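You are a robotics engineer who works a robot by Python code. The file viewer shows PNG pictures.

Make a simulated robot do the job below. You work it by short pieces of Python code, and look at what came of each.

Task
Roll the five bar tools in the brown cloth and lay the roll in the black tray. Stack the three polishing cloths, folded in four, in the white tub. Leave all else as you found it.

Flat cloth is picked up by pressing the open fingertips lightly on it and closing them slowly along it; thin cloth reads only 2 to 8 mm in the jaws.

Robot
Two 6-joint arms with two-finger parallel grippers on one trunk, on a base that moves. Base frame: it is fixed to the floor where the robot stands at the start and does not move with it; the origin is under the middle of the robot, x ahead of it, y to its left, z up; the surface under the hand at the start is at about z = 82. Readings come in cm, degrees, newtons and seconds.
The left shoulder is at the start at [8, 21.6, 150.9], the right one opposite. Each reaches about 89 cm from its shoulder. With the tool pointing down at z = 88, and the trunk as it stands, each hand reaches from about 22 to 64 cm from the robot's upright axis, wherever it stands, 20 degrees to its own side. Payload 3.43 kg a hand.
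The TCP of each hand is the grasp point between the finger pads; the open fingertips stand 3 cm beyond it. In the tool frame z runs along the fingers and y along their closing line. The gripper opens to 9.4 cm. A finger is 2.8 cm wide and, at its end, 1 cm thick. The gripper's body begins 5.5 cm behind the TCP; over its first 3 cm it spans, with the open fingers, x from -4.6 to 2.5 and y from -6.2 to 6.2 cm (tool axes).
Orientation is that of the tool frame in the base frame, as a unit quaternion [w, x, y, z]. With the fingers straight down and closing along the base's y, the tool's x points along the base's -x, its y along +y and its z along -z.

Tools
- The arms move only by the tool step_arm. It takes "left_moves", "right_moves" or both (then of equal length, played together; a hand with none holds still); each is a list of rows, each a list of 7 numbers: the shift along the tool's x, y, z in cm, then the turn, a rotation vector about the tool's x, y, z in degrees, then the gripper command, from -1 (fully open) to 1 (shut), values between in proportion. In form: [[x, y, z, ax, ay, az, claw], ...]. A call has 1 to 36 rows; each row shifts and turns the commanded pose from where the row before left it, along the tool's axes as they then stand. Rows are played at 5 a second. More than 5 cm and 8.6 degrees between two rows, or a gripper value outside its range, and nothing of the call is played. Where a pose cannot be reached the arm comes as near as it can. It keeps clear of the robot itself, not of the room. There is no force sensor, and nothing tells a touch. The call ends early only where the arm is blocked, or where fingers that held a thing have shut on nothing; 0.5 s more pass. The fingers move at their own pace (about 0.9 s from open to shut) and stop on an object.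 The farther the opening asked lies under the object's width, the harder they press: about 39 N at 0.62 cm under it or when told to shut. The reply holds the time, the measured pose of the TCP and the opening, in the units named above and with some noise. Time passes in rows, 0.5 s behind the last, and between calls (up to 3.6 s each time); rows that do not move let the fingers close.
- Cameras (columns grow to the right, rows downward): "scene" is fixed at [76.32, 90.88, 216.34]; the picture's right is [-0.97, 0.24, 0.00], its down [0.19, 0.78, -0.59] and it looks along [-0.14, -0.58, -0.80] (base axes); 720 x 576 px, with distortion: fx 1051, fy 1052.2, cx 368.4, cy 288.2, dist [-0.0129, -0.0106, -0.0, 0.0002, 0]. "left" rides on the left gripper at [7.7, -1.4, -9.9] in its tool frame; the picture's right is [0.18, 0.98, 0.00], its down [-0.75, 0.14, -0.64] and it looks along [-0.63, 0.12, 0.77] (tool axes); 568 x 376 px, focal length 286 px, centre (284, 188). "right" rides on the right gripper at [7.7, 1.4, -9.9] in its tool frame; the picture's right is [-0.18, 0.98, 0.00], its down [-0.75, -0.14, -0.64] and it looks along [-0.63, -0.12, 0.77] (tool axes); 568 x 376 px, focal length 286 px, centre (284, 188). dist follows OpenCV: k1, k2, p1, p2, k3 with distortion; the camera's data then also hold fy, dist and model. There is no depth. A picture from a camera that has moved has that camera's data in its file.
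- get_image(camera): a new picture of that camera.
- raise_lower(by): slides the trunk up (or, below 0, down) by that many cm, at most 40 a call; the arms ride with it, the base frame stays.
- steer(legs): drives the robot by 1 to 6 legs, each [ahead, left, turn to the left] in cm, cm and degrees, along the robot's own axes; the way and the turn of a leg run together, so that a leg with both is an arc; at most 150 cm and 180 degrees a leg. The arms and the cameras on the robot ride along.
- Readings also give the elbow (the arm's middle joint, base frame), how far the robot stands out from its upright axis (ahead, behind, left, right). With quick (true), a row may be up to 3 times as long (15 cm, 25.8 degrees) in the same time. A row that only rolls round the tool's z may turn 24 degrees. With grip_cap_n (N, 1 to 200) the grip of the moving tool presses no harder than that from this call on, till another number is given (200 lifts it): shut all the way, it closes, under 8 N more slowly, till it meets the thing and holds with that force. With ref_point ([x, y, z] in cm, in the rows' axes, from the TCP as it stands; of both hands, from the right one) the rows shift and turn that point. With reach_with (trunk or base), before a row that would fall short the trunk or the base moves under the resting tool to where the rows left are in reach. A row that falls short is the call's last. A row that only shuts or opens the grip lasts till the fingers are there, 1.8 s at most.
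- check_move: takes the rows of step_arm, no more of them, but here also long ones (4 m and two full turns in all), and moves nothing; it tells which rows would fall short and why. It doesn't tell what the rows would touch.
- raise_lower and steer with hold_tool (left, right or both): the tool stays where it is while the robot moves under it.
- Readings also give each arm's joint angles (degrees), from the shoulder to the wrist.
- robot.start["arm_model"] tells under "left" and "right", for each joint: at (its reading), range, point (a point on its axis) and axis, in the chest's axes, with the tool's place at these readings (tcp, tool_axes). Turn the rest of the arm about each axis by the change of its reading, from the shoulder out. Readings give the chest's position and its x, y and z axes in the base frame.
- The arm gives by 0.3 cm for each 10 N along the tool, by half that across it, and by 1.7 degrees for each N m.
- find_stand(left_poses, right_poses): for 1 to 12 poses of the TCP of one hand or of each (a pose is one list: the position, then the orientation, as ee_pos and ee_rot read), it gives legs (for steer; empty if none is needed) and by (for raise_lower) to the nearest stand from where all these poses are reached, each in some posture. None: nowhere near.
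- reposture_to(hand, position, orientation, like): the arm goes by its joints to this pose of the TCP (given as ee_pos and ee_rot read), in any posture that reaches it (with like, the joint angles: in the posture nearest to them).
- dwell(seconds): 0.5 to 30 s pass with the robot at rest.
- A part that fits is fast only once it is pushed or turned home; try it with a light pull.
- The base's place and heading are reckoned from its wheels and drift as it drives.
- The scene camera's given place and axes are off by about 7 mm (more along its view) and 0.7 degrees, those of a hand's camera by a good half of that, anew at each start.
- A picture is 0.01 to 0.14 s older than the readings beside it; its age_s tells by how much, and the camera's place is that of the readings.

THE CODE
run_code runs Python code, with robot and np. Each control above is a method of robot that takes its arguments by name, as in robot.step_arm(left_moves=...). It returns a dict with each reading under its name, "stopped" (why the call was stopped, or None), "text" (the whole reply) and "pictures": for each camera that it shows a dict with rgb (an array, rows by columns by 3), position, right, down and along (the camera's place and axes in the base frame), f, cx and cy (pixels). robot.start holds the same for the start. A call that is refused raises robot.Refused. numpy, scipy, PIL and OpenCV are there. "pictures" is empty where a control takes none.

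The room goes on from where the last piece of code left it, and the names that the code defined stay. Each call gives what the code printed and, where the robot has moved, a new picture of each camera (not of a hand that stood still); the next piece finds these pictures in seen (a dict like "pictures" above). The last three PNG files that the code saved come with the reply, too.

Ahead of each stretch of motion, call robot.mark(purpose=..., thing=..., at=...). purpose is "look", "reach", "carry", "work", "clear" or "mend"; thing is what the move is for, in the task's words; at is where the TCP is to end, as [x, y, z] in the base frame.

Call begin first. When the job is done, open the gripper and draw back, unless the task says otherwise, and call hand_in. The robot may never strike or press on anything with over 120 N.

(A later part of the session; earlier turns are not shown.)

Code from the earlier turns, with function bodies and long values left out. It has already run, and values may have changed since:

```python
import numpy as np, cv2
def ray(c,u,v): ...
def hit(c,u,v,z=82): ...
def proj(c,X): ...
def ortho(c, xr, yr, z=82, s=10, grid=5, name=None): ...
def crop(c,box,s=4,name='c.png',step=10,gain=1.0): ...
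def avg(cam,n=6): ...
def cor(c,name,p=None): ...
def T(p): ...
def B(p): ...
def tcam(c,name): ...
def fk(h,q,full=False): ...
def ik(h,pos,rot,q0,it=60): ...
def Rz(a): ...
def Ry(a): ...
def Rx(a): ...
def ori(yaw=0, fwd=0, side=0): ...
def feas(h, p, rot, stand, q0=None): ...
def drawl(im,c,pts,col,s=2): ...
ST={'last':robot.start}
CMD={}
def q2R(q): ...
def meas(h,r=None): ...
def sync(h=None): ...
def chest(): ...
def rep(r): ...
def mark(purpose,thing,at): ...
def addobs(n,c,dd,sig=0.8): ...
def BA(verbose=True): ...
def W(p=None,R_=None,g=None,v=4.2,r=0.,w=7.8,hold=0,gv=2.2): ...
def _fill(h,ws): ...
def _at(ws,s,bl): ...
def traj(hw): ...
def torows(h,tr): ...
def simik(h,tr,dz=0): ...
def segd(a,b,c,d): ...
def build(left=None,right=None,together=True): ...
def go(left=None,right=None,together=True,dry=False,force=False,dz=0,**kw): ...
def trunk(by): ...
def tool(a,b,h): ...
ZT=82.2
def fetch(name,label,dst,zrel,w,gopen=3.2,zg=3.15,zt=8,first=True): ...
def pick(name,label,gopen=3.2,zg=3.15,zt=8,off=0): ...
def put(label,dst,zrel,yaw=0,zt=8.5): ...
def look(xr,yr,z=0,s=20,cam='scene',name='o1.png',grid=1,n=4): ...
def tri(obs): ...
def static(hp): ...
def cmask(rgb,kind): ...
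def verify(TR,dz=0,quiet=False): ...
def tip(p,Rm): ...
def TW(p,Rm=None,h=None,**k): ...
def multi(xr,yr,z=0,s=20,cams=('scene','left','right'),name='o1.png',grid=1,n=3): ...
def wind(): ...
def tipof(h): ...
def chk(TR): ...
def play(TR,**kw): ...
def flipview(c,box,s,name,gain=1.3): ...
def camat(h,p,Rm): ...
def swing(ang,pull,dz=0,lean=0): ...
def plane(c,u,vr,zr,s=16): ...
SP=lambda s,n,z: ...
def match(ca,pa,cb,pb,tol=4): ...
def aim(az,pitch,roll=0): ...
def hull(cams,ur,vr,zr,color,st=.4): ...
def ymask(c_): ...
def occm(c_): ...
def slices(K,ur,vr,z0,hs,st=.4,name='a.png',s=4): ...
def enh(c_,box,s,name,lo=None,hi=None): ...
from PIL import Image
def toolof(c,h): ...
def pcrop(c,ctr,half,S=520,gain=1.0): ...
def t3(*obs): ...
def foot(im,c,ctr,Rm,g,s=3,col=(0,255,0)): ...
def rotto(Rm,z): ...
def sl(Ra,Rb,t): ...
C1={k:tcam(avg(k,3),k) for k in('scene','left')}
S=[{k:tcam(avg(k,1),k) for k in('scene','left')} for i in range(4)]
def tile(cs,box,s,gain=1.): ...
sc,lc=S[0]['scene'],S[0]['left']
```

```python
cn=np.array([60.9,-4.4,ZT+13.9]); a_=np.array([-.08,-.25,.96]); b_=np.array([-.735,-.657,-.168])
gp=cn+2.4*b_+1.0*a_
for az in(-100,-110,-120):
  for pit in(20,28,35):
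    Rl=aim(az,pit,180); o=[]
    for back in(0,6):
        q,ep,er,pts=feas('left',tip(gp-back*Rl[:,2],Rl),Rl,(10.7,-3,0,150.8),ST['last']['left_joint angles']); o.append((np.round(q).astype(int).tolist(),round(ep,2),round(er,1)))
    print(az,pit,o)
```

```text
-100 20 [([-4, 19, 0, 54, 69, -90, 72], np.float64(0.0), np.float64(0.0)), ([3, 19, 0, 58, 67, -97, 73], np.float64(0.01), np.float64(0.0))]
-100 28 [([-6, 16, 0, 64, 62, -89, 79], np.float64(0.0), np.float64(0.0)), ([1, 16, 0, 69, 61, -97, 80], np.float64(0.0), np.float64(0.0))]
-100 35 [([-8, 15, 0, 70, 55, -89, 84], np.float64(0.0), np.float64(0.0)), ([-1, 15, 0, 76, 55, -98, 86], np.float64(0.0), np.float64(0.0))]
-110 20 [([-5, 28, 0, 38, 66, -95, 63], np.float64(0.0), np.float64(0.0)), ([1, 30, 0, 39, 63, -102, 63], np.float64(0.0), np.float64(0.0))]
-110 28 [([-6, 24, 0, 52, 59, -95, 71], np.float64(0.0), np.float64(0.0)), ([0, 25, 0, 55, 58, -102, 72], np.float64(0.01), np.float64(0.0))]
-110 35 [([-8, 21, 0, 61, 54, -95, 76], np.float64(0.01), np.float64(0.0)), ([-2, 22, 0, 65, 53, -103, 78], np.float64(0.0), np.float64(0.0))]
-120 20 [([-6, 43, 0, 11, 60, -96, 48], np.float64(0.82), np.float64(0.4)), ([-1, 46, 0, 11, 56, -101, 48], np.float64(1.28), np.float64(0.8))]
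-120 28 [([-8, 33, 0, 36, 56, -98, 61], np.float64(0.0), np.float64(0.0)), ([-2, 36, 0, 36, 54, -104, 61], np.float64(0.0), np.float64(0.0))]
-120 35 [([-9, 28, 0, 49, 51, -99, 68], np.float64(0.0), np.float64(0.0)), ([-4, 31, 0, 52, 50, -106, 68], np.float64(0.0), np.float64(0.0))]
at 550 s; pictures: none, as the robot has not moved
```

```python
Rl=aim(-115,27,180)
bh=np.array([-.6,-.78,-.17])
pre=gp-6.0*bh+np.array([.35,-.2,0])
mark('reach','purple polishing cloth',tip(pre,Rl))
r=go(left=[TW(pre,Rl,g=5.0,v=2.5)])
S2={k:tcam(avg(k,1),k) for k in('scene','left')}
print(pre-[0,0,ZT])
crop(S2['scene'],(260,60,440,240),s=5,name='c.png',gain=1.4)
crop(S2['left'],(140,0,440,220),s=3,name='a.png',gain=1.3)
```

```text
t=552.8 stopped=None chest=150.8
 left [64.14  0.63 99.13] z[-0.38 -0.81 -0.45] gap 4.94 err [ 0.   -0.04  0.09] 0.1deg q[-1, 40, 0, 26, 55, -98, 57]
 right [ 56.5  -13.9  126.62] z[ 0.62  0.62 -0.48] gap 0.31 err [-0.14 -0.04 -0.02] 0.2deg q[4, -2, 0, 143, 42, -91, -72]
[63.01 -1.75 15.48]
at 553 s; pictures: scene, left, c.png, a.png
```

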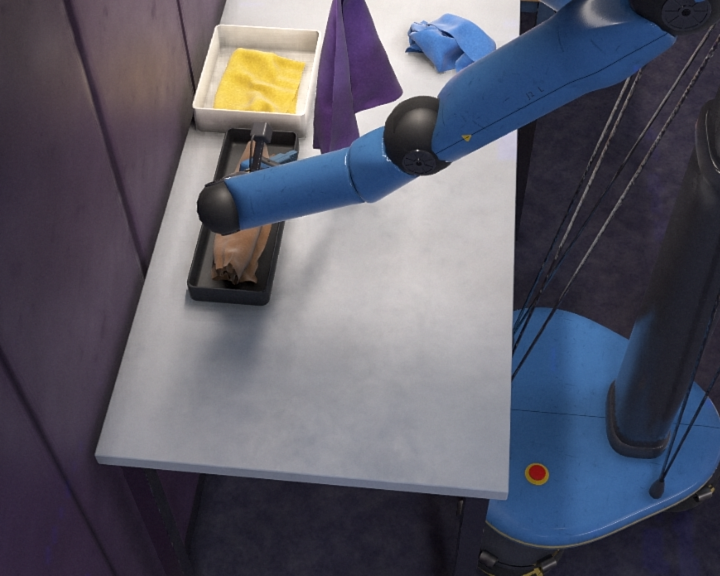

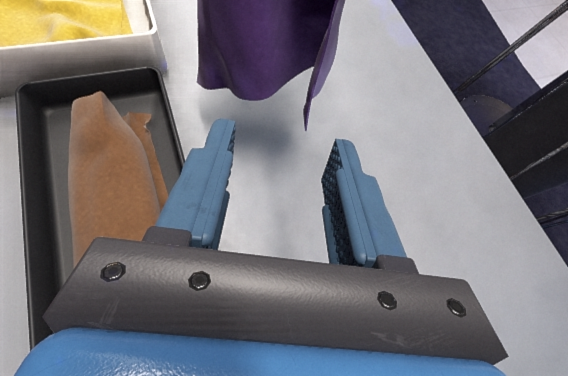

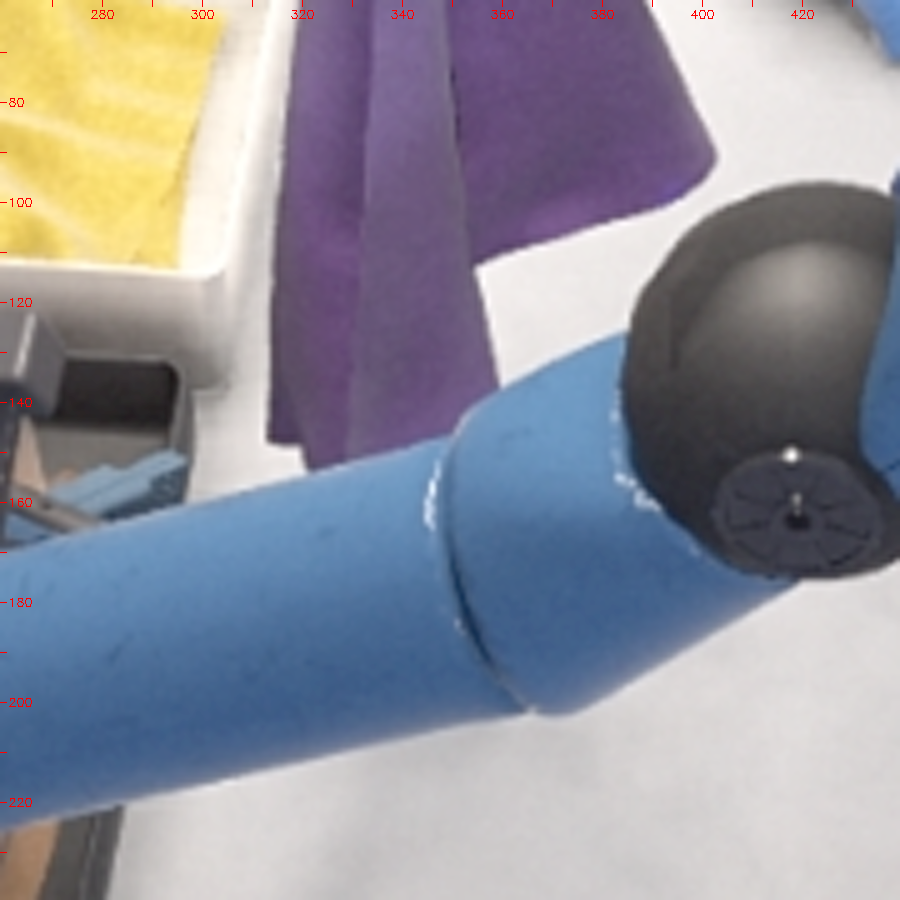

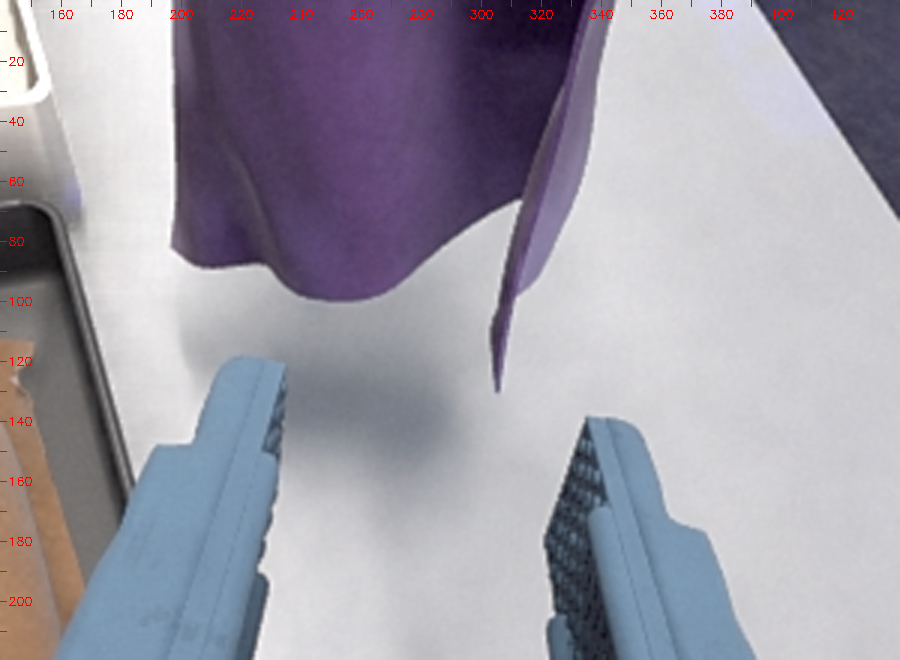

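```python
S3={k:tcam(avg(k,1),k) for k in('scene','left')}
c=S3['left']; rgb=c['rgb'].astype(int); m=(rgb[...,2]>rgb[...,1]+15)&(rgb[...,0]>rgb[...,1]+6); m[:,:275]=0; m[:,345:]=0; m[150:]=0
ys,xs=np.nonzero(m); k=ys.argmax(); px=(xs[ys>=ys.max()-1].mean(),ys.max()+1); print(px,proj(c,cn))
x=t3((c,px),(sc,(325,162)),(lc,(255,92)))
d=ray(c,*px); o=np.array(c['position']); x2=o+d*((cn-o)@d); print(x2-[0,0,ZT])
crop(c,(140,0,440,220),s=3,name='a.png',gain=1.3)
```

```text
(np.float64(305.5), np.int64(129)) [296.09 122.71]
[60.71 -3.61 14.56] [[0.2, -2.7], [0.5, 0.5], [-1.5, 0.2]]
[60.44 -3.86 13.82]
at 553 s; pictures: a.png
```

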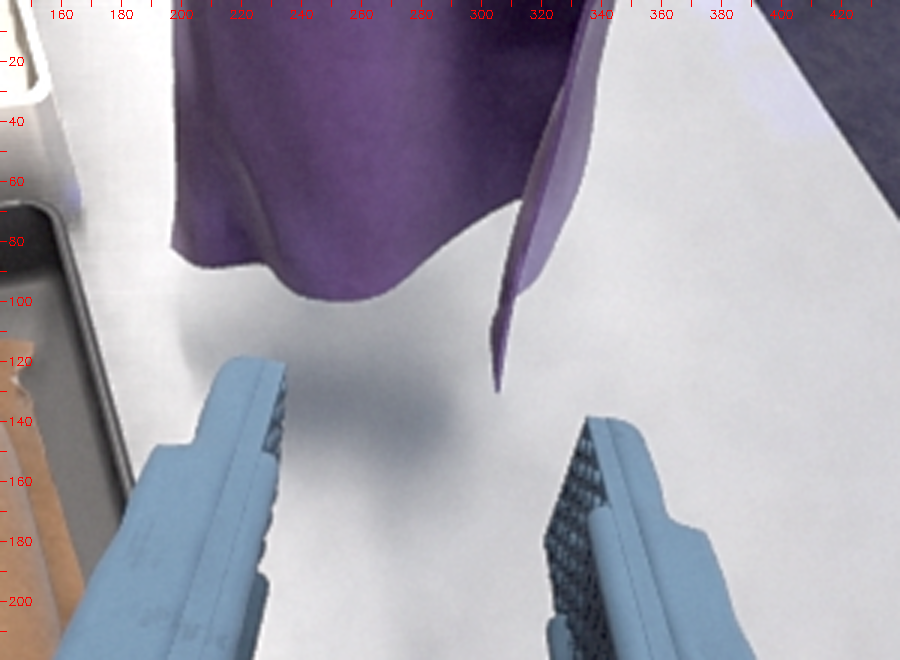

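```python
gp=np.array([59.15,-5.95,ZT+14.7])
mark('reach','purple polishing cloth',tip(gp,Rl))
r=go(left=[TW(gp,Rl,g=4.0,v=1.8),TW(gp,Rl,g=0,gv=1.6,hold=2)])
c=tcam(avg('left',2),'left'); crop(c,(140,0,440,220),s=3,name='a.png',gain=1.3)
```

```text
t=556.7 stopped=None chest=150.8
 left [60.35 -3.6  98.32] z[-0.38 -0.8  -0.46] gap 0.18 err [ 0.07 -0.08  0.06] 0.3deg q[-6, 28, 0, 44, 58, -98, 66]
 right [ 56.51 -13.91 126.61] z[ 0.62  0.62 -0.48] gap 0.31 err [-0.13 -0.05 -0.03] 0.2deg q[4, -2, 0, 143, 42, -91, -72]
at 557 s; pictures: scene, left, a.png
```

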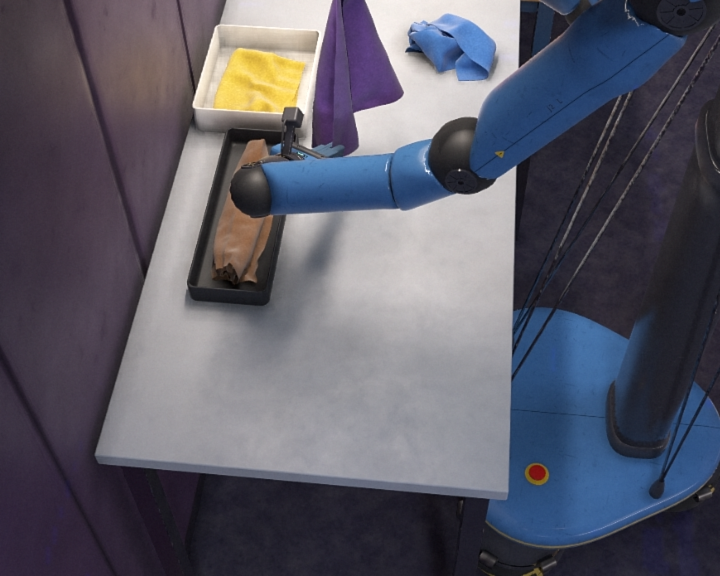

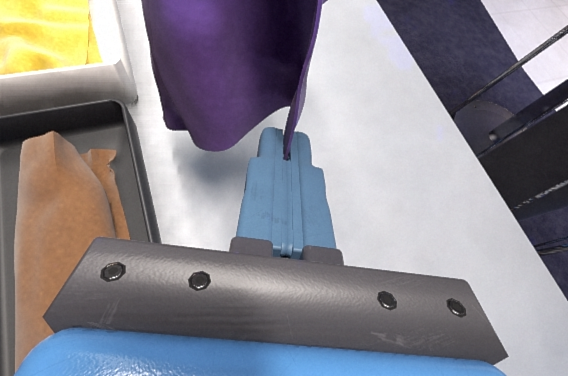

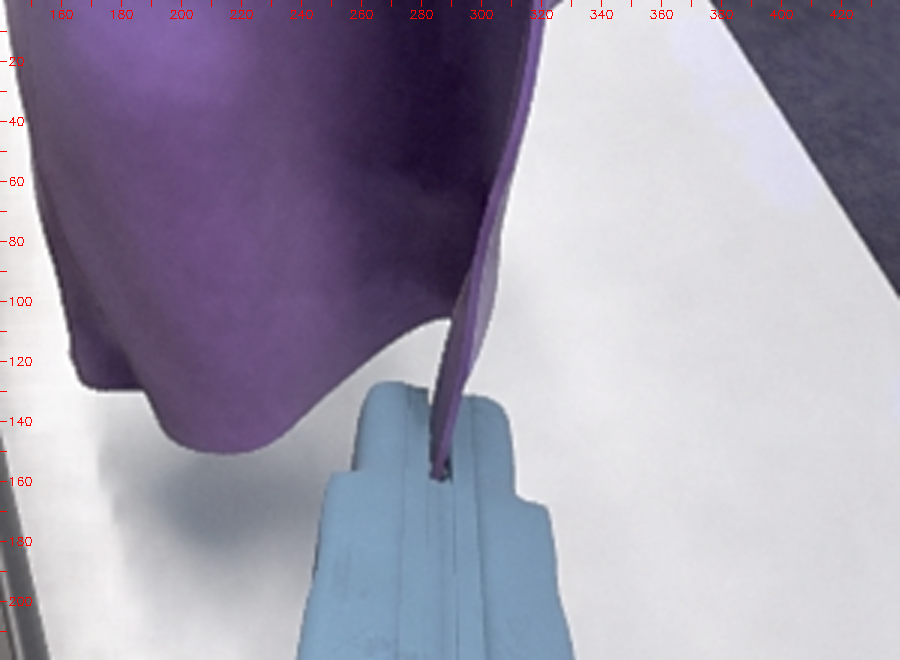

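```python
RL1=ori(88,28,-18); RR1=ori(135,28,22)
print(RL1.round(2),RR1.round(2),CMD['left'][1].round(2),CMD['right'][1].round(2),sep='\n')
pl0,pr0=tipof('left'),tipof('right'); print(np.linalg.norm(pl0-pr0))
Rl0,Rr0=CMD['left'][1],CMD['right'][1]
kw=dict(left=[TW((60,1.5,ZT+21),sl(Rl0,RL1,.5),v=3,r=5),TW((61,2.2,ZT+29),RL1,v=3)],right=[TW((59.6,-20.5,ZT+37.5),sl(Rr0,RR1,.5),v=3,r=5),TW((60.2,-26.2,ZT+30),RR1,v=3)])
TR=go(**kw,dry=True)
print([round(float(np.linalg.norm(a[0]+3*a[1][:,2]-b[0]-3*b[1][:,2])),1) for a,b in zip(TR['left'],TR['right'])])
```

```text
[[-0.03 -0.88  0.47]
 [-0.96 -0.11 -0.27]
 [ 0.29 -0.46 -0.84]]
[[ 0.62 -0.62  0.47]
 [-0.78 -0.53  0.33]
 [ 0.04 -0.57 -0.82]]
[[-0.19 -0.91 -0.38]
 [-0.41  0.42 -0.81]
 [ 0.89  0.   -0.45]]
[[ 0.23 -0.75  0.62]
 [-0.73  0.29  0.62]
 [-0.64 -0.6  -0.48]]
28.94676147689064
left rows 10 ik miss 0.01cm 0.0deg @0 max dq 15 j6 min -98 j4 min 55 elbow zmin 115 body low 15.6 qend [-17, 2, 0, 125, 7, -95, 113]
right rows 10 ik miss 0.00cm 0.0deg @1 max dq 7 j6 min -105 j4 min 126 elbow zmin 114 body low 33.2 qend [17, 2, 0, 126, 28, -103, -134]
arm-arm clearance 17.4 @1
[28.0, 26.9, 26.3, 26.2, 26.2, 26.4, 26.6, 26.9, 27.8, 28.4]
at 557 s; pictures: none, as the robot has not moved
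```

```python
mark('work','purple polishing cloth',tip((61,2.2,ZT+29),RL1))
kw=dict(left=[TW((60,2.2,ZT+21),sl(Rl0,RL1,.5),v=2.2,r=5),TW((61,2.2,ZT+29),RL1,v=2.2)],right=[TW((59.6,-21,ZT+37.5),sl(Rr0,RR1,.5),v=2.2,r=5),TW((60.2,-26.3,ZT+30),RR1,v=2.2)])
r=go(**kw)
```

```text
t=559.2 stopped=None chest=150.8
 left [ 59.6    2.83 113.77] z[ 0.47 -0.27 -0.84] gap 0.18 err [ 0.01 -0.19  0.05] 0.2deg q[-18, 3, 0, 125, 6, -95, 113]
 right [ 58.77 -27.28 114.63] z[ 0.47  0.33 -0.82] gap 0.31 err [-0.03  0.01 -0.03] 0.3deg q[17, 2, 0, 126, 28, -104, -134]
at 559 s; pictures: scene, right, left
```

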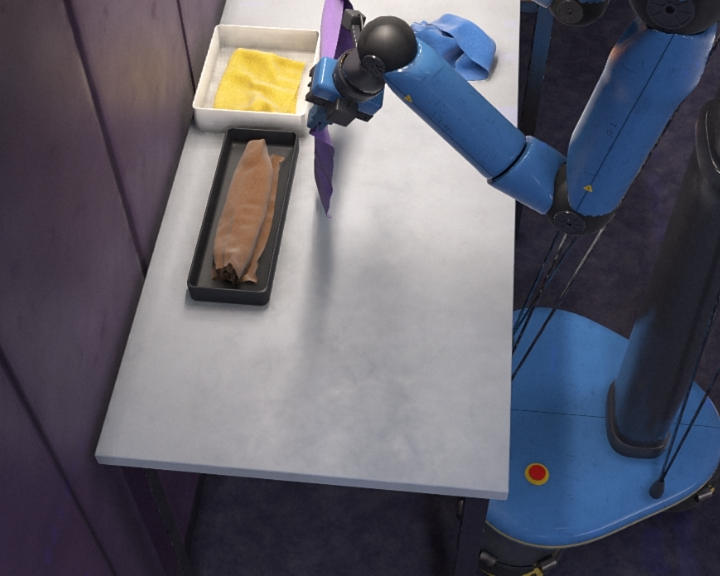

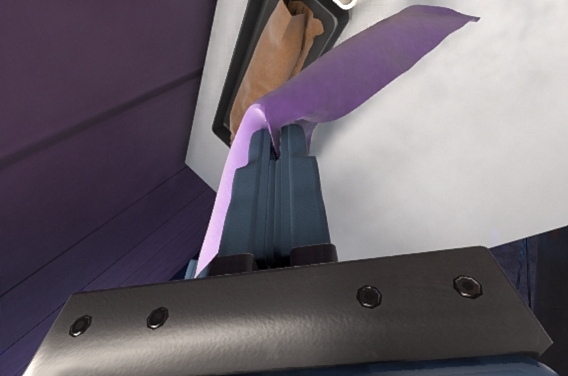

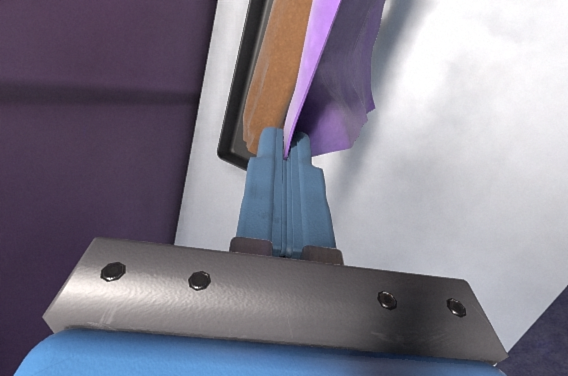

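```python
S4={k:tcam(avg(k,1),k) for k in('scene','left','right')}
crop(S4['scene'],(240,0,480,300),s=3,name='c.png',gain=1.3)
for k,nm in(('left','a.png'),('right','b.png')): Image.fromarray(np.clip(S4[k]['rgb'],0,255).astype(np.uint8)).resize((1136,752),Image.LANCZOS).save(nm)
```

```text
at 561 s; pictures: c.png, a.png, b.png
```

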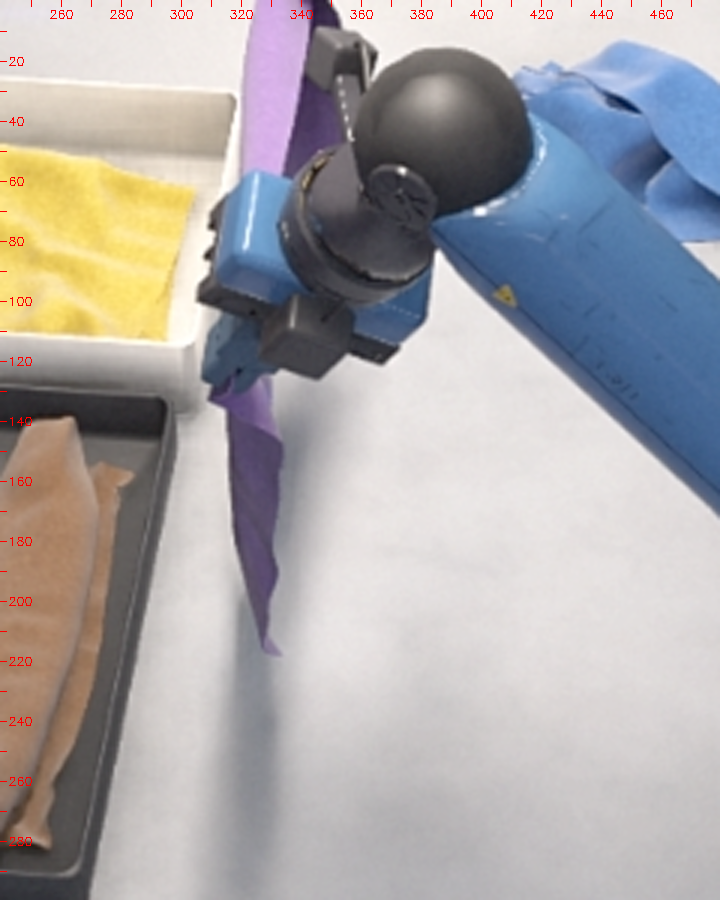

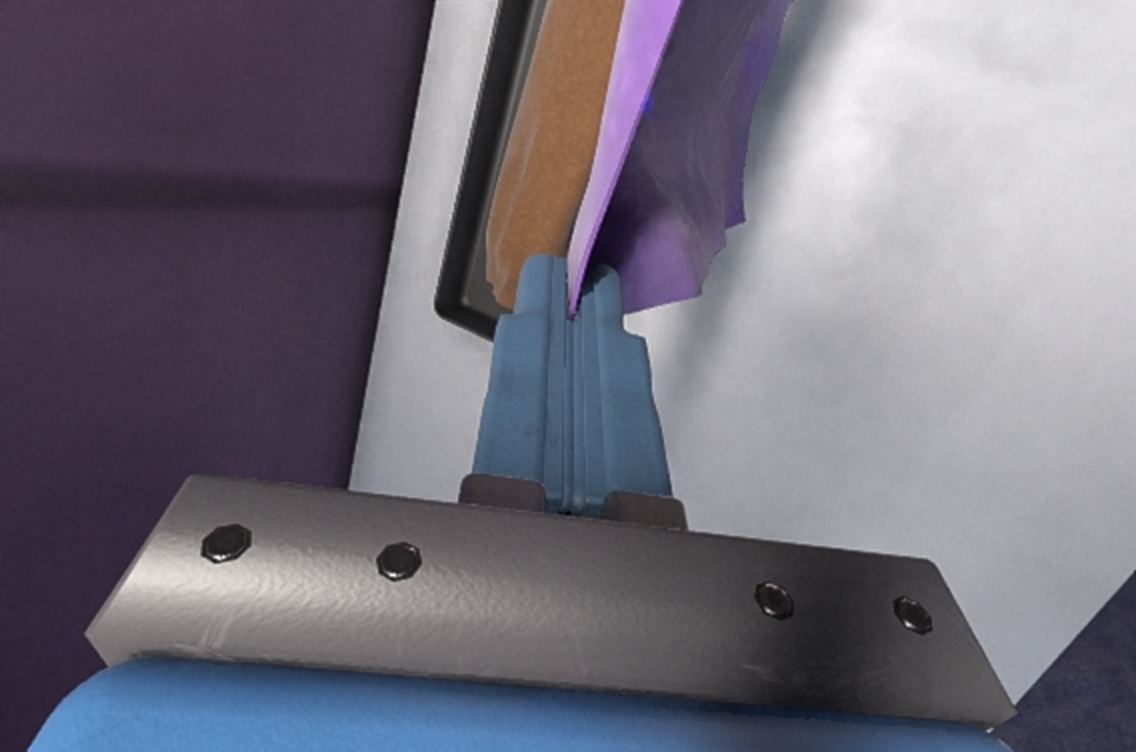

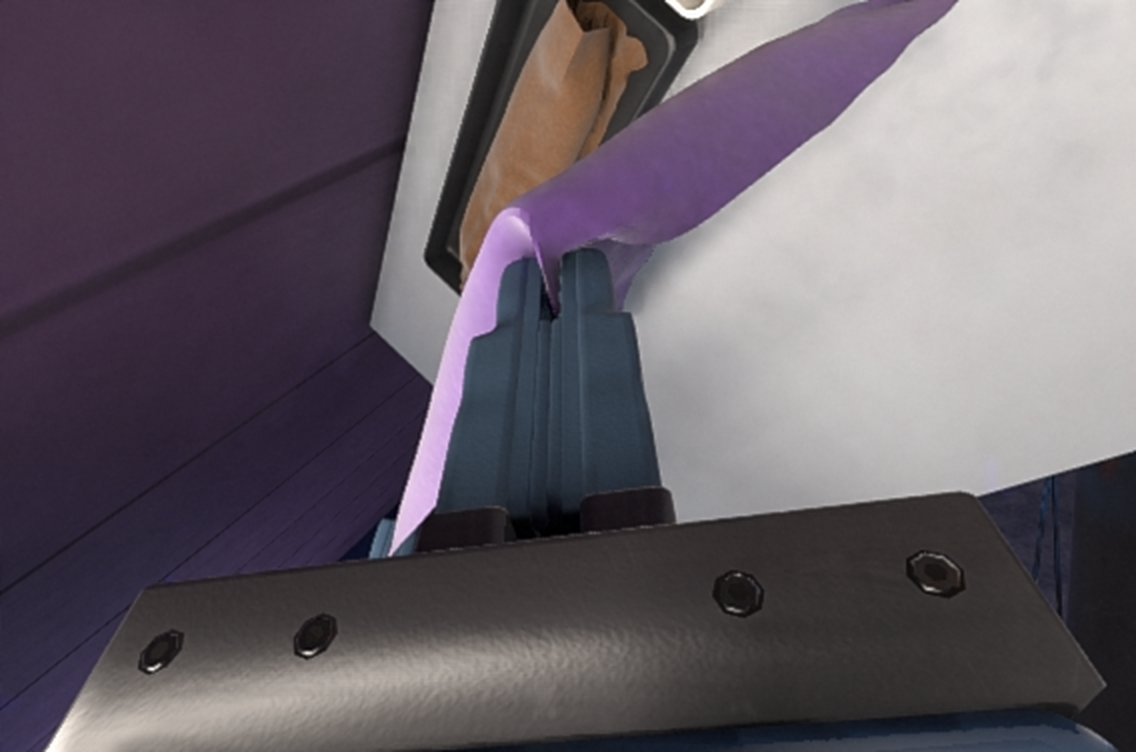

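```python
match(S4['scene'],{'bl':(333,218),'tl':(309.5,131)},S4['left'],{'a':(351,147),'b':(373,110),'c':(363,122)},tol=8)
c=seen['right'] if 'right' in seen else None
for zz in(3,5,7): print(zz,hit(S4['right'],478,0,ZT+zz).round(1), hit(S4['scene'],333,218,ZT+zz).round(1), hit(S4['left'],351,147,ZT+zz).round(1),hit(S4['left'],373,110,ZT+zz).round(1))
```

```text
bl a [59.5  3.9 10.1] res 5.7
bl b [59.8 -0.4  5.1] res 1.8
bl c [59.8  1.2  6.9] res 4.3
3 [ 57.8 -30.   85.2] [59.9 -2.2 85.2] [61.   5.2 85.2] [60.2 -0.3 85.2]
5 [ 57.8 -30.4  87.2] [59.5 -0.5 87.2] [60.8  4.9 87.2] [60.  -0.4 87.2]
7 [ 57.8 -30.8  89.2] [59.2  1.3 89.2] [60.5  4.5 89.2] [59.8 -0.4 89.2]
at 561 s; pictures: none, as the robot has not moved
```

```python
def LR(u,h,fl,fr,dv=0,sl_=5,sr=22,yr=140,**k):
    return TW((u,2.1+dv,ZT+h),ori(89,fl,sl_),**k),TW((u-.8,-26.2+dv,ZT+h+.2),ori(yr,fr,sr),**k)
P_=[LR(60.5,25.5,26,26,sl_=-4,v=1.8,r=2.5),LR(53,22,22,22,sl_=3,v=2.4,r=3),LR(47,17.3,18,18,v=2.4,r=3),LR(38,8.8,10,10,v=2.4)]
kw=dict(left=[p[0] for p in P_],right=[p[1] for p in P_])
TR=go(**kw,dry=True)
mark('work','purple polishing cloth',P_[-1][0]['p'])
r=go(**kw)
C5=multi((34,70),(-38,12),z=.2,s=12,cams=('scene','left','right'),grid=2)
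crop(C5['scene'],(280,60,520,300),s=4,name='c.png',gain=1.1)
```

```text
left rows 15 ik miss 0.00cm 0.0deg @1 max dq 6 j6 min -100 j4 min 113 elbow zmin 114 body low 15.9 qend [-50, -19, 0, 113, -11, -92, 138]
right rows 15 ik miss 0.09cm 0.3deg @14 max dq 3 j6 min -102 j4 min 117 elbow zmin 114 body low 14.0 qend [34, -28, 0, 117, 24, -93, -172]
arm-arm clearance 14.8 @10
t=559.2 stopped=None chest=150.8
 left [ 59.6    2.83 113.77] z[ 0.47 -0.27 -0.84] gap 0.18 err [ 0.01 -0.19  0.05] 0.2deg q[-18, 3, 0, 125, 6, -95, 113]
 right [ 58.77 -27.28 114.63] z[ 0.47  0.33 -0.82] gap 0.31 err [-0.03  0.01 -0.03] 0.3deg q[17, 2, 0, 126, 28, -104, -134]
Traceback (most recent call last):
  File "code224", line 8, in <module>
    r=go(**kw)
  File "code12", line 113, in go
    return play(TR,**kw)
  File "code63", line 8, in play
    rep(ST['last']); raise Exception('rows %d..%d: %s'%(a_,b_,txt))
                     ^^^^^^^^^^^^^^^^^^^^^^^^^^^^^^^^^^^^^^^^^^^^^^
Exception: rows 0..15: right hand would fall short: row 10, 11, 12, 13, 14, 15 (row 10: the arm would meet the robot's body; short by 0.9 cm and 1.0 degrees; no clear posture reaches the last pose from here; it does with the base -7.1 cm ahead and 7.1 to the left; it does with the tool turned by [-7.0, 13.0, 2.0] degrees about the base axes; with reach_with the robot looks for a place from which the rows are in reach)
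at 562 s; pictures: scene
```

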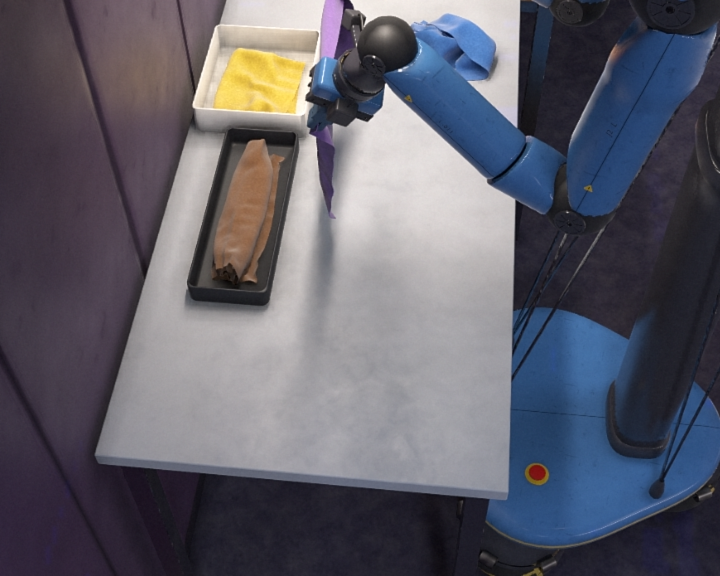

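```python
P_=[LR(63,25.5,26,26,dv=.7,sl_=-4,sr=20,v=1.8,r=2.5),LR(55.5,22,18,16,dv=1.5,sl_=3,sr=17,v=2.4,r=3),LR(49.5,17.3,12,7,dv=1.5,sr=14,v=2.4,r=3),LR(40.5,8.8,4,-3,dv=1.5,sr=12,v=2.4)]
kw=dict(left=[p[0] for p in P_],right=[p[1] for p in P_])
TR=go(**kw,dry=True); chk(TR)
```

```text
left rows 15 ik miss 0.00cm 0.0deg @1 max dq 5 j6 min -104 j4 min 111 elbow zmin 114 body low 16.6 qend [-40, -15, 0, 111, -6, -96, 128]
right rows 15 ik miss 0.02cm 0.0deg @0 max dq 3 j6 min -106 j4 min 114 elbow zmin 114 body low 16.1 qend [12, -20, 0, 114, 11, -100, -151]
arm-arm clearance 12.9 @14
every row is in reach
at 562 s; pictures: scene
```

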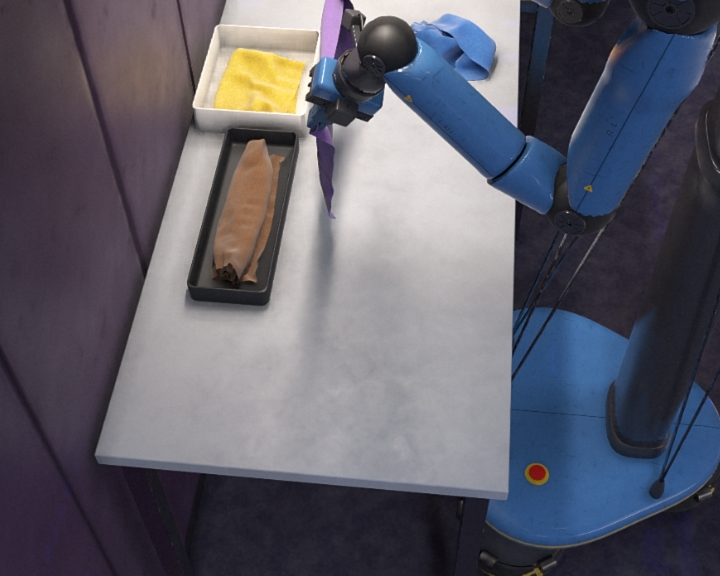

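```python
mark('work','purple polishing cloth',P_[-1][0]['p'])
r=go(**kw)
C5=multi((34,70),(-38,12),z=.2,s=12,cams=('scene','left','right'),grid=2)
crop(C5['scene'],(280,60,520,300),s=4,name='c.png',gain=1.1)
```

```text
t=565.6 stopped=None chest=150.8
 left [40.31  3.31 94.  ] z[ 0.07  0.08 -0.99] gap 0.18 err [ 0.02 -0.03  0.02] 0.3deg q[-40, -15, 0, 111, -6, -96, 128]
 right [ 39.77 -25.38  94.12] z[-0.05  0.21 -0.98] gap 0.31 err [-0.09 -0.06 -0.01] 0.4deg q[12, -20, 0, 115, 11, -100, -152]
at 566 s; pictures: scene, right, left, o1.png, c.png
```

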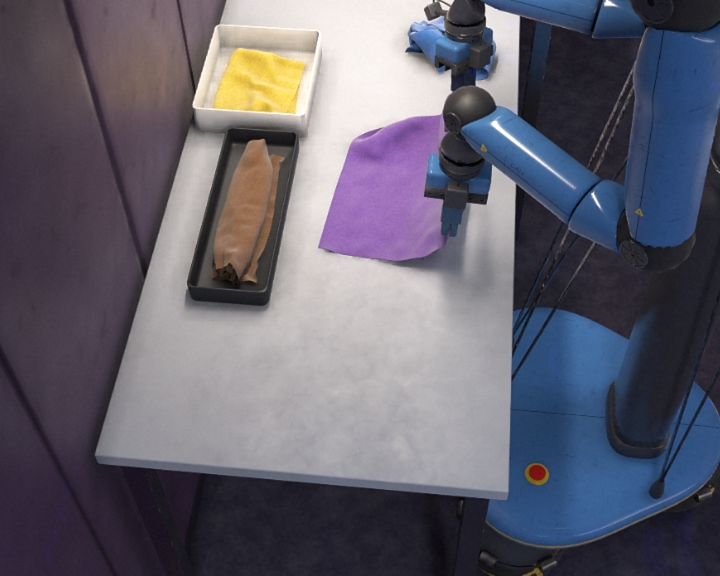

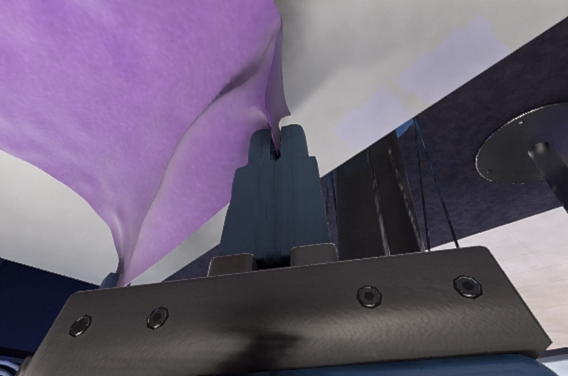

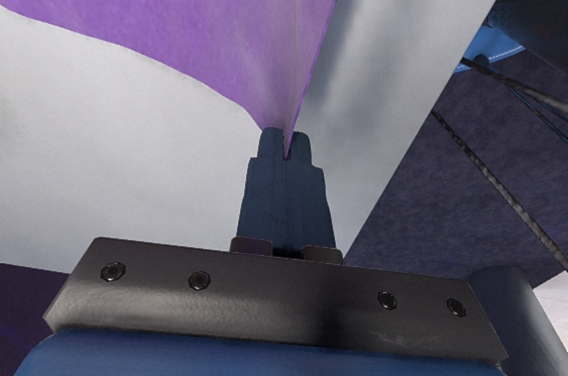

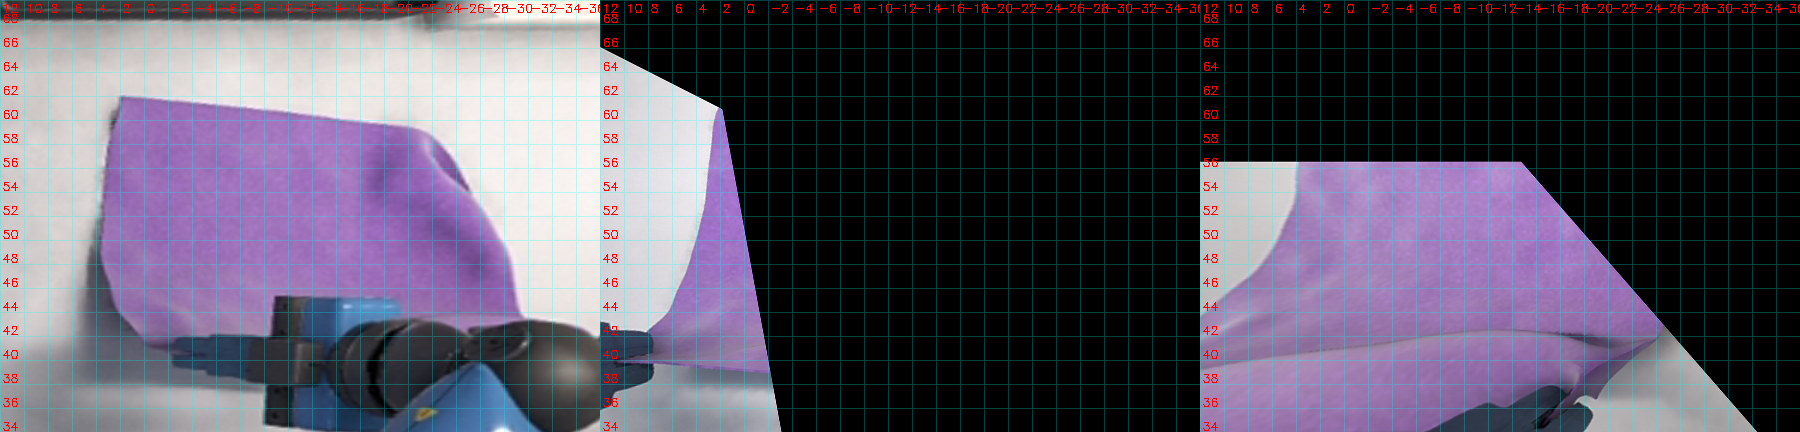

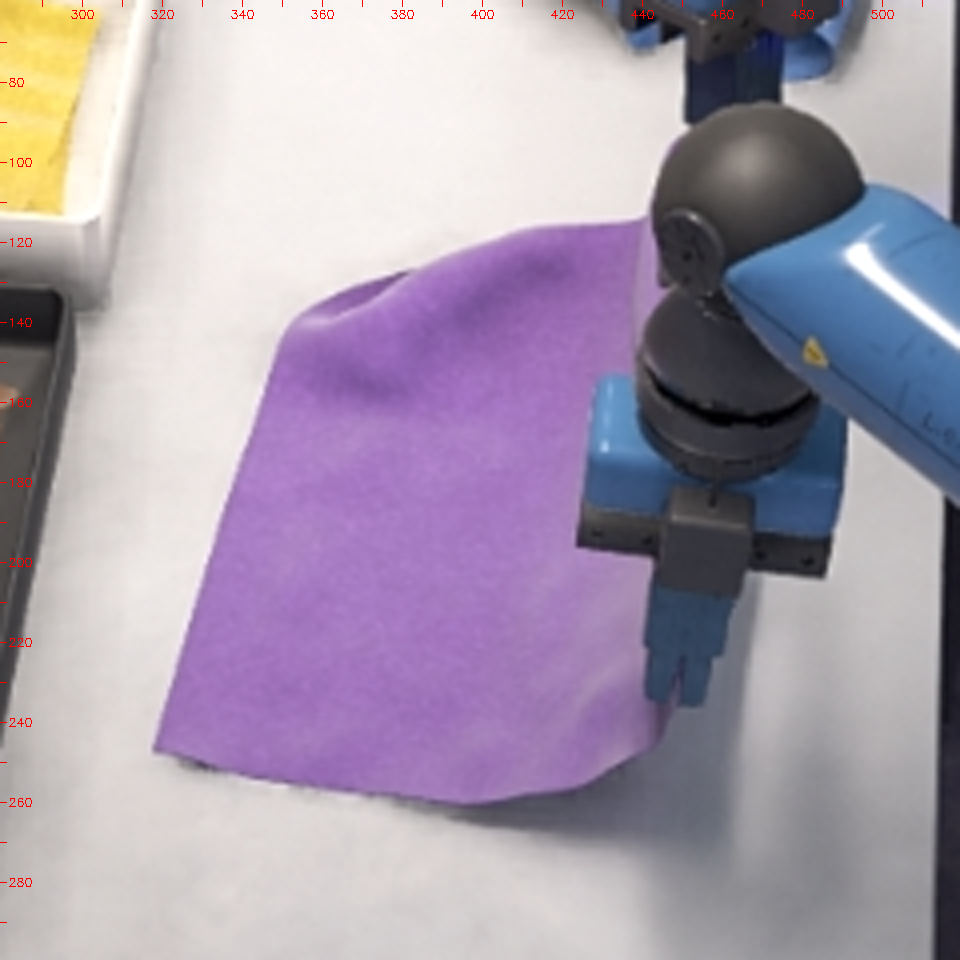

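```python
def LR2(pl,pr,fl,fr,sl_=5,sr=12,yr=140,yl=89,**k):
    return TW((pl[0],pl[1],ZT+pl[2]),ori(yl,fl,sl_),**k),TW((pr[0],pr[1],ZT+pr[2]),ori(yr,fr,sr),**k)
P_=[LR2((36.5,10.6,8.3),(36.2,-17.7,8.3),-3,-5,v=1.6)]
kw=dict(left=[p[0] for p in P_],right=[p[1] for p in P_])
TR=go(**kw,dry=True); chk(TR)
mark('work','purple polishing cloth',P_[-1][0]['p'])
r=go(**kw)
C5=multi((34,70),(-32,18),z=.2,s=16,cams=('scene',),grid=2)
crop(C5['scene'],(280,90,520,330),s=4,name='c.png',gain=1.1)
```

```text
left rows 6 ik miss 0.02cm 0.0deg @0 max dq 3 j6 min -98 j4 min 111 elbow zmin 115 body low 16.2 qend [-27, -22, 0, 116, -3, -98, 116]
right rows 6 ik miss 0.02cm 0.0deg @0 max dq 4 j6 min -99 j4 min 115 elbow zmin 116 body low 15.4 qend [-6, -25, 0, 116, 12, -95, -134]
arm-arm clearance 12.8 @5
every row is in reach
t=567.3 stopped=None chest=150.8
 left [36.6  10.3  93.55] z[-0.05  0.09 -0.99] gap 0.18 err [-0.06 -0.04  0.07] 0.3deg q[-28, -23, 0, 116, -3, -98, 117]
 right [ 36.36 -18.4   93.39] z[-0.09  0.21 -0.97] gap 0.31 err [-0.1  -0.08 -0.03] 0.2deg q[-6, -25, 0, 116, 13, -95, -134]
at 567 s; pictures: scene, right, left, o1.png, c.png
```

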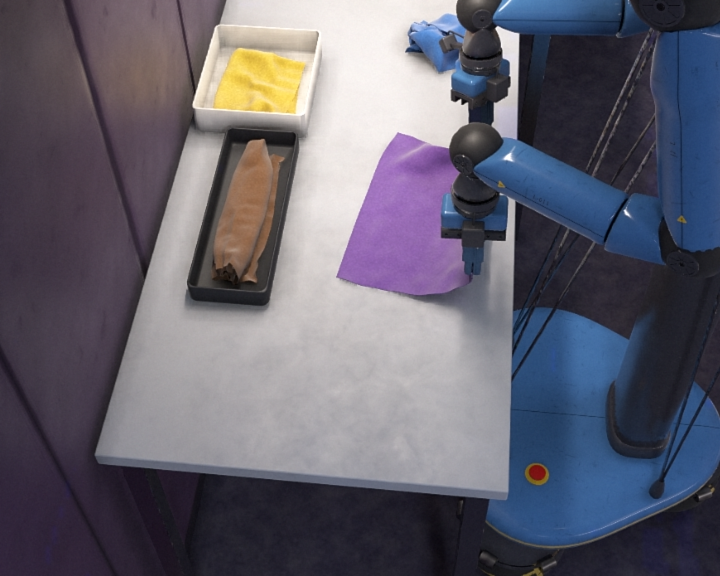

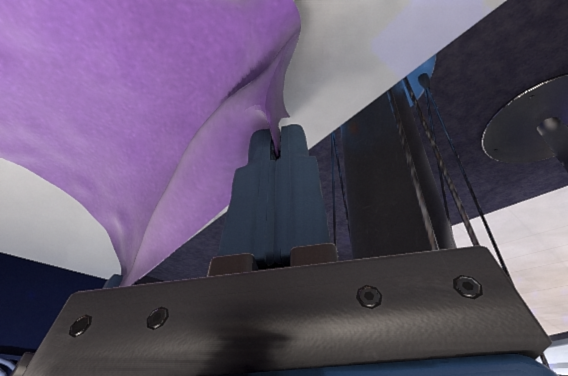

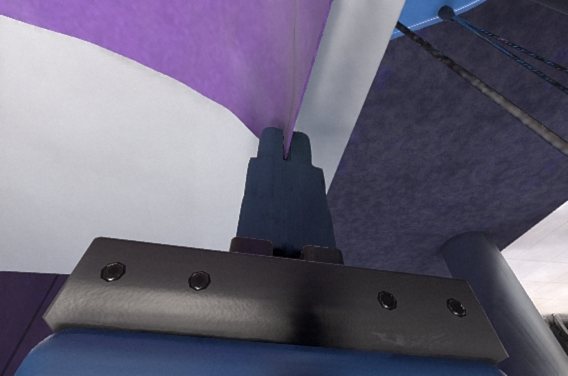

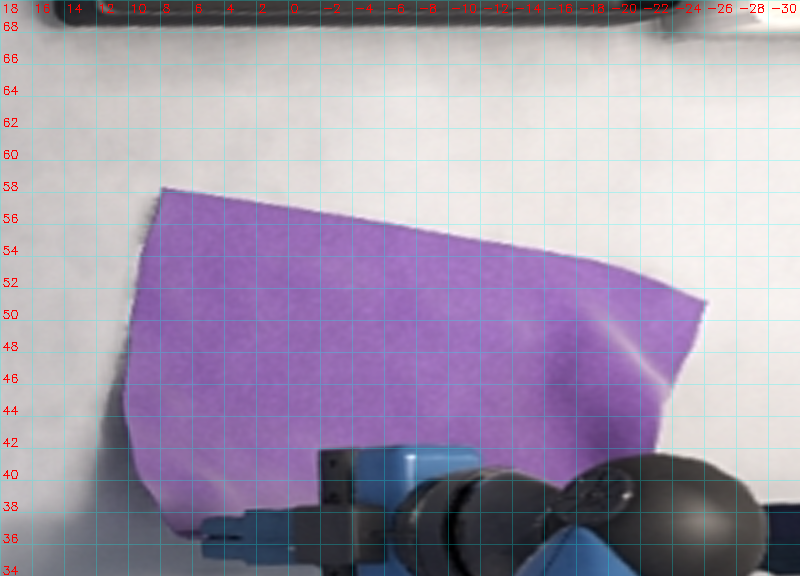

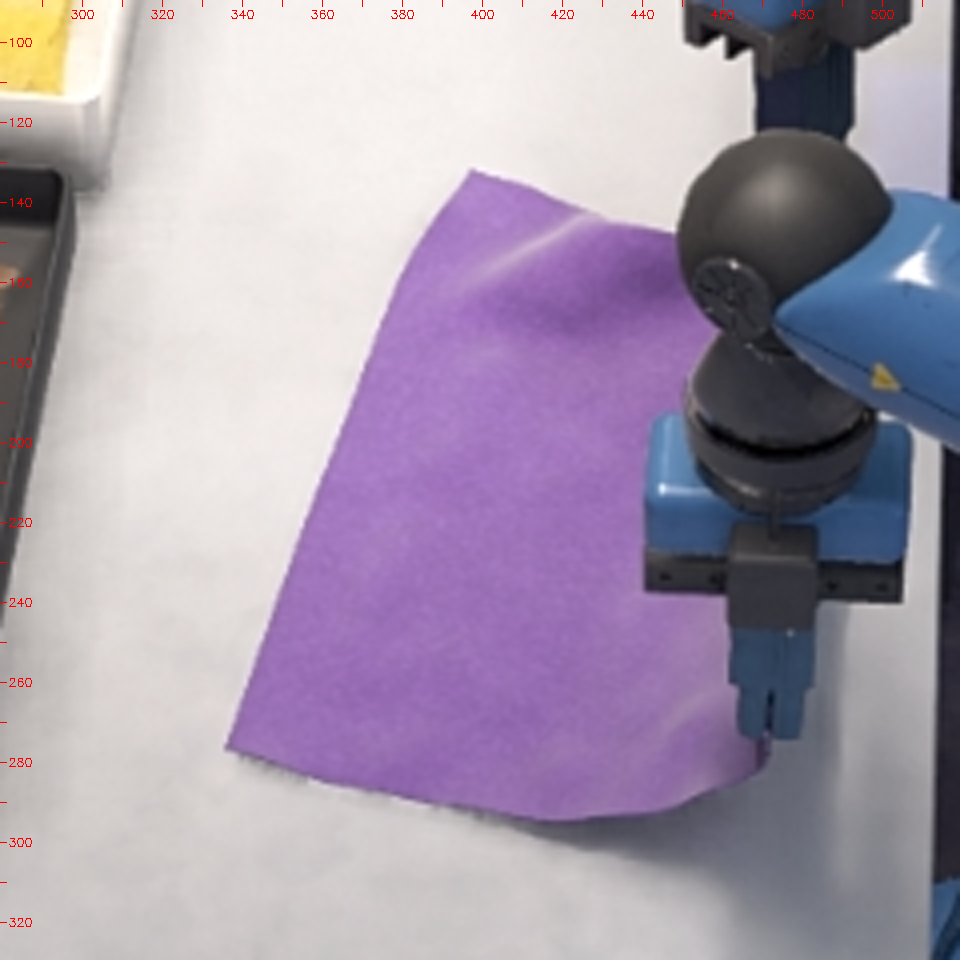

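```python
P_=[LR2((41.5,9.2,9.0),(38.6,-19.0,8.6),-3,-5,yl=84,yr=138,v=2.2,r=3),LR2((49,7.9,7.6),(44.8,-20.1,7.2),-7,-8,yl=81,yr=135,v=2.2,r=3),LR2((54,7.1,4.0),(49.5,-20.9,4.0),-12,-12,yl=80,sl_=3,yr=135,v=1.8,r=2),LR2((55.7,6.8,1.3),(51.2,-21.2,1.6),-15,-14,yl=80,sl_=2,yr=135,v=1.3)]
kw=dict(left=[p[0] for p in P_],right=[p[1] for p in P_])
TR=go(**kw,dry=True); chk(TR)
mark('work','purple polishing cloth',P_[-1][0]['p'])
r=go(**kw)
C6=multi((34,64),(-32,16),z=.4,s=13,cams=('scene','left','right'),grid=2)
crop(C6['scene'],(280,90,520,330),s=4,name='c.png',gain=1.1)
```

```text
left rows 13 ik miss 0.00cm 0.0deg @11 max dq 7 j6 min -102 j4 min 57 elbow zmin 114 body low 7.8 qend [-16, 19, 0, 57, 2, -91, 96]
right rows 13 ik miss 0.02cm 0.0deg @12 max dq 5 j6 min -100 j4 min 74 elbow zmin 114 body low 8.8 qend [2, 7, 0, 74, 11, -95, -139]
arm-arm clearance 12.8 @4
every row is in reach
t=570.5 stopped=None chest=150.8
 left [56.5   6.69 86.55] z[-0.25  0.03 -0.97] gap 0.18 err [ 0.03 -0.01  0.15] 0.3deg q[-16, 18, 0, 58, 2, -91, 96]
 right [ 51.9  -21.82  86.65] z[-0.24  0.2  -0.95] gap 0.31 err [-0.02 -0.01  0.  ] 0.3deg q[2, 6, 0, 74, 11, -95, -139]
at 570 s; pictures: scene, right, left, o1.png, c.png
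```

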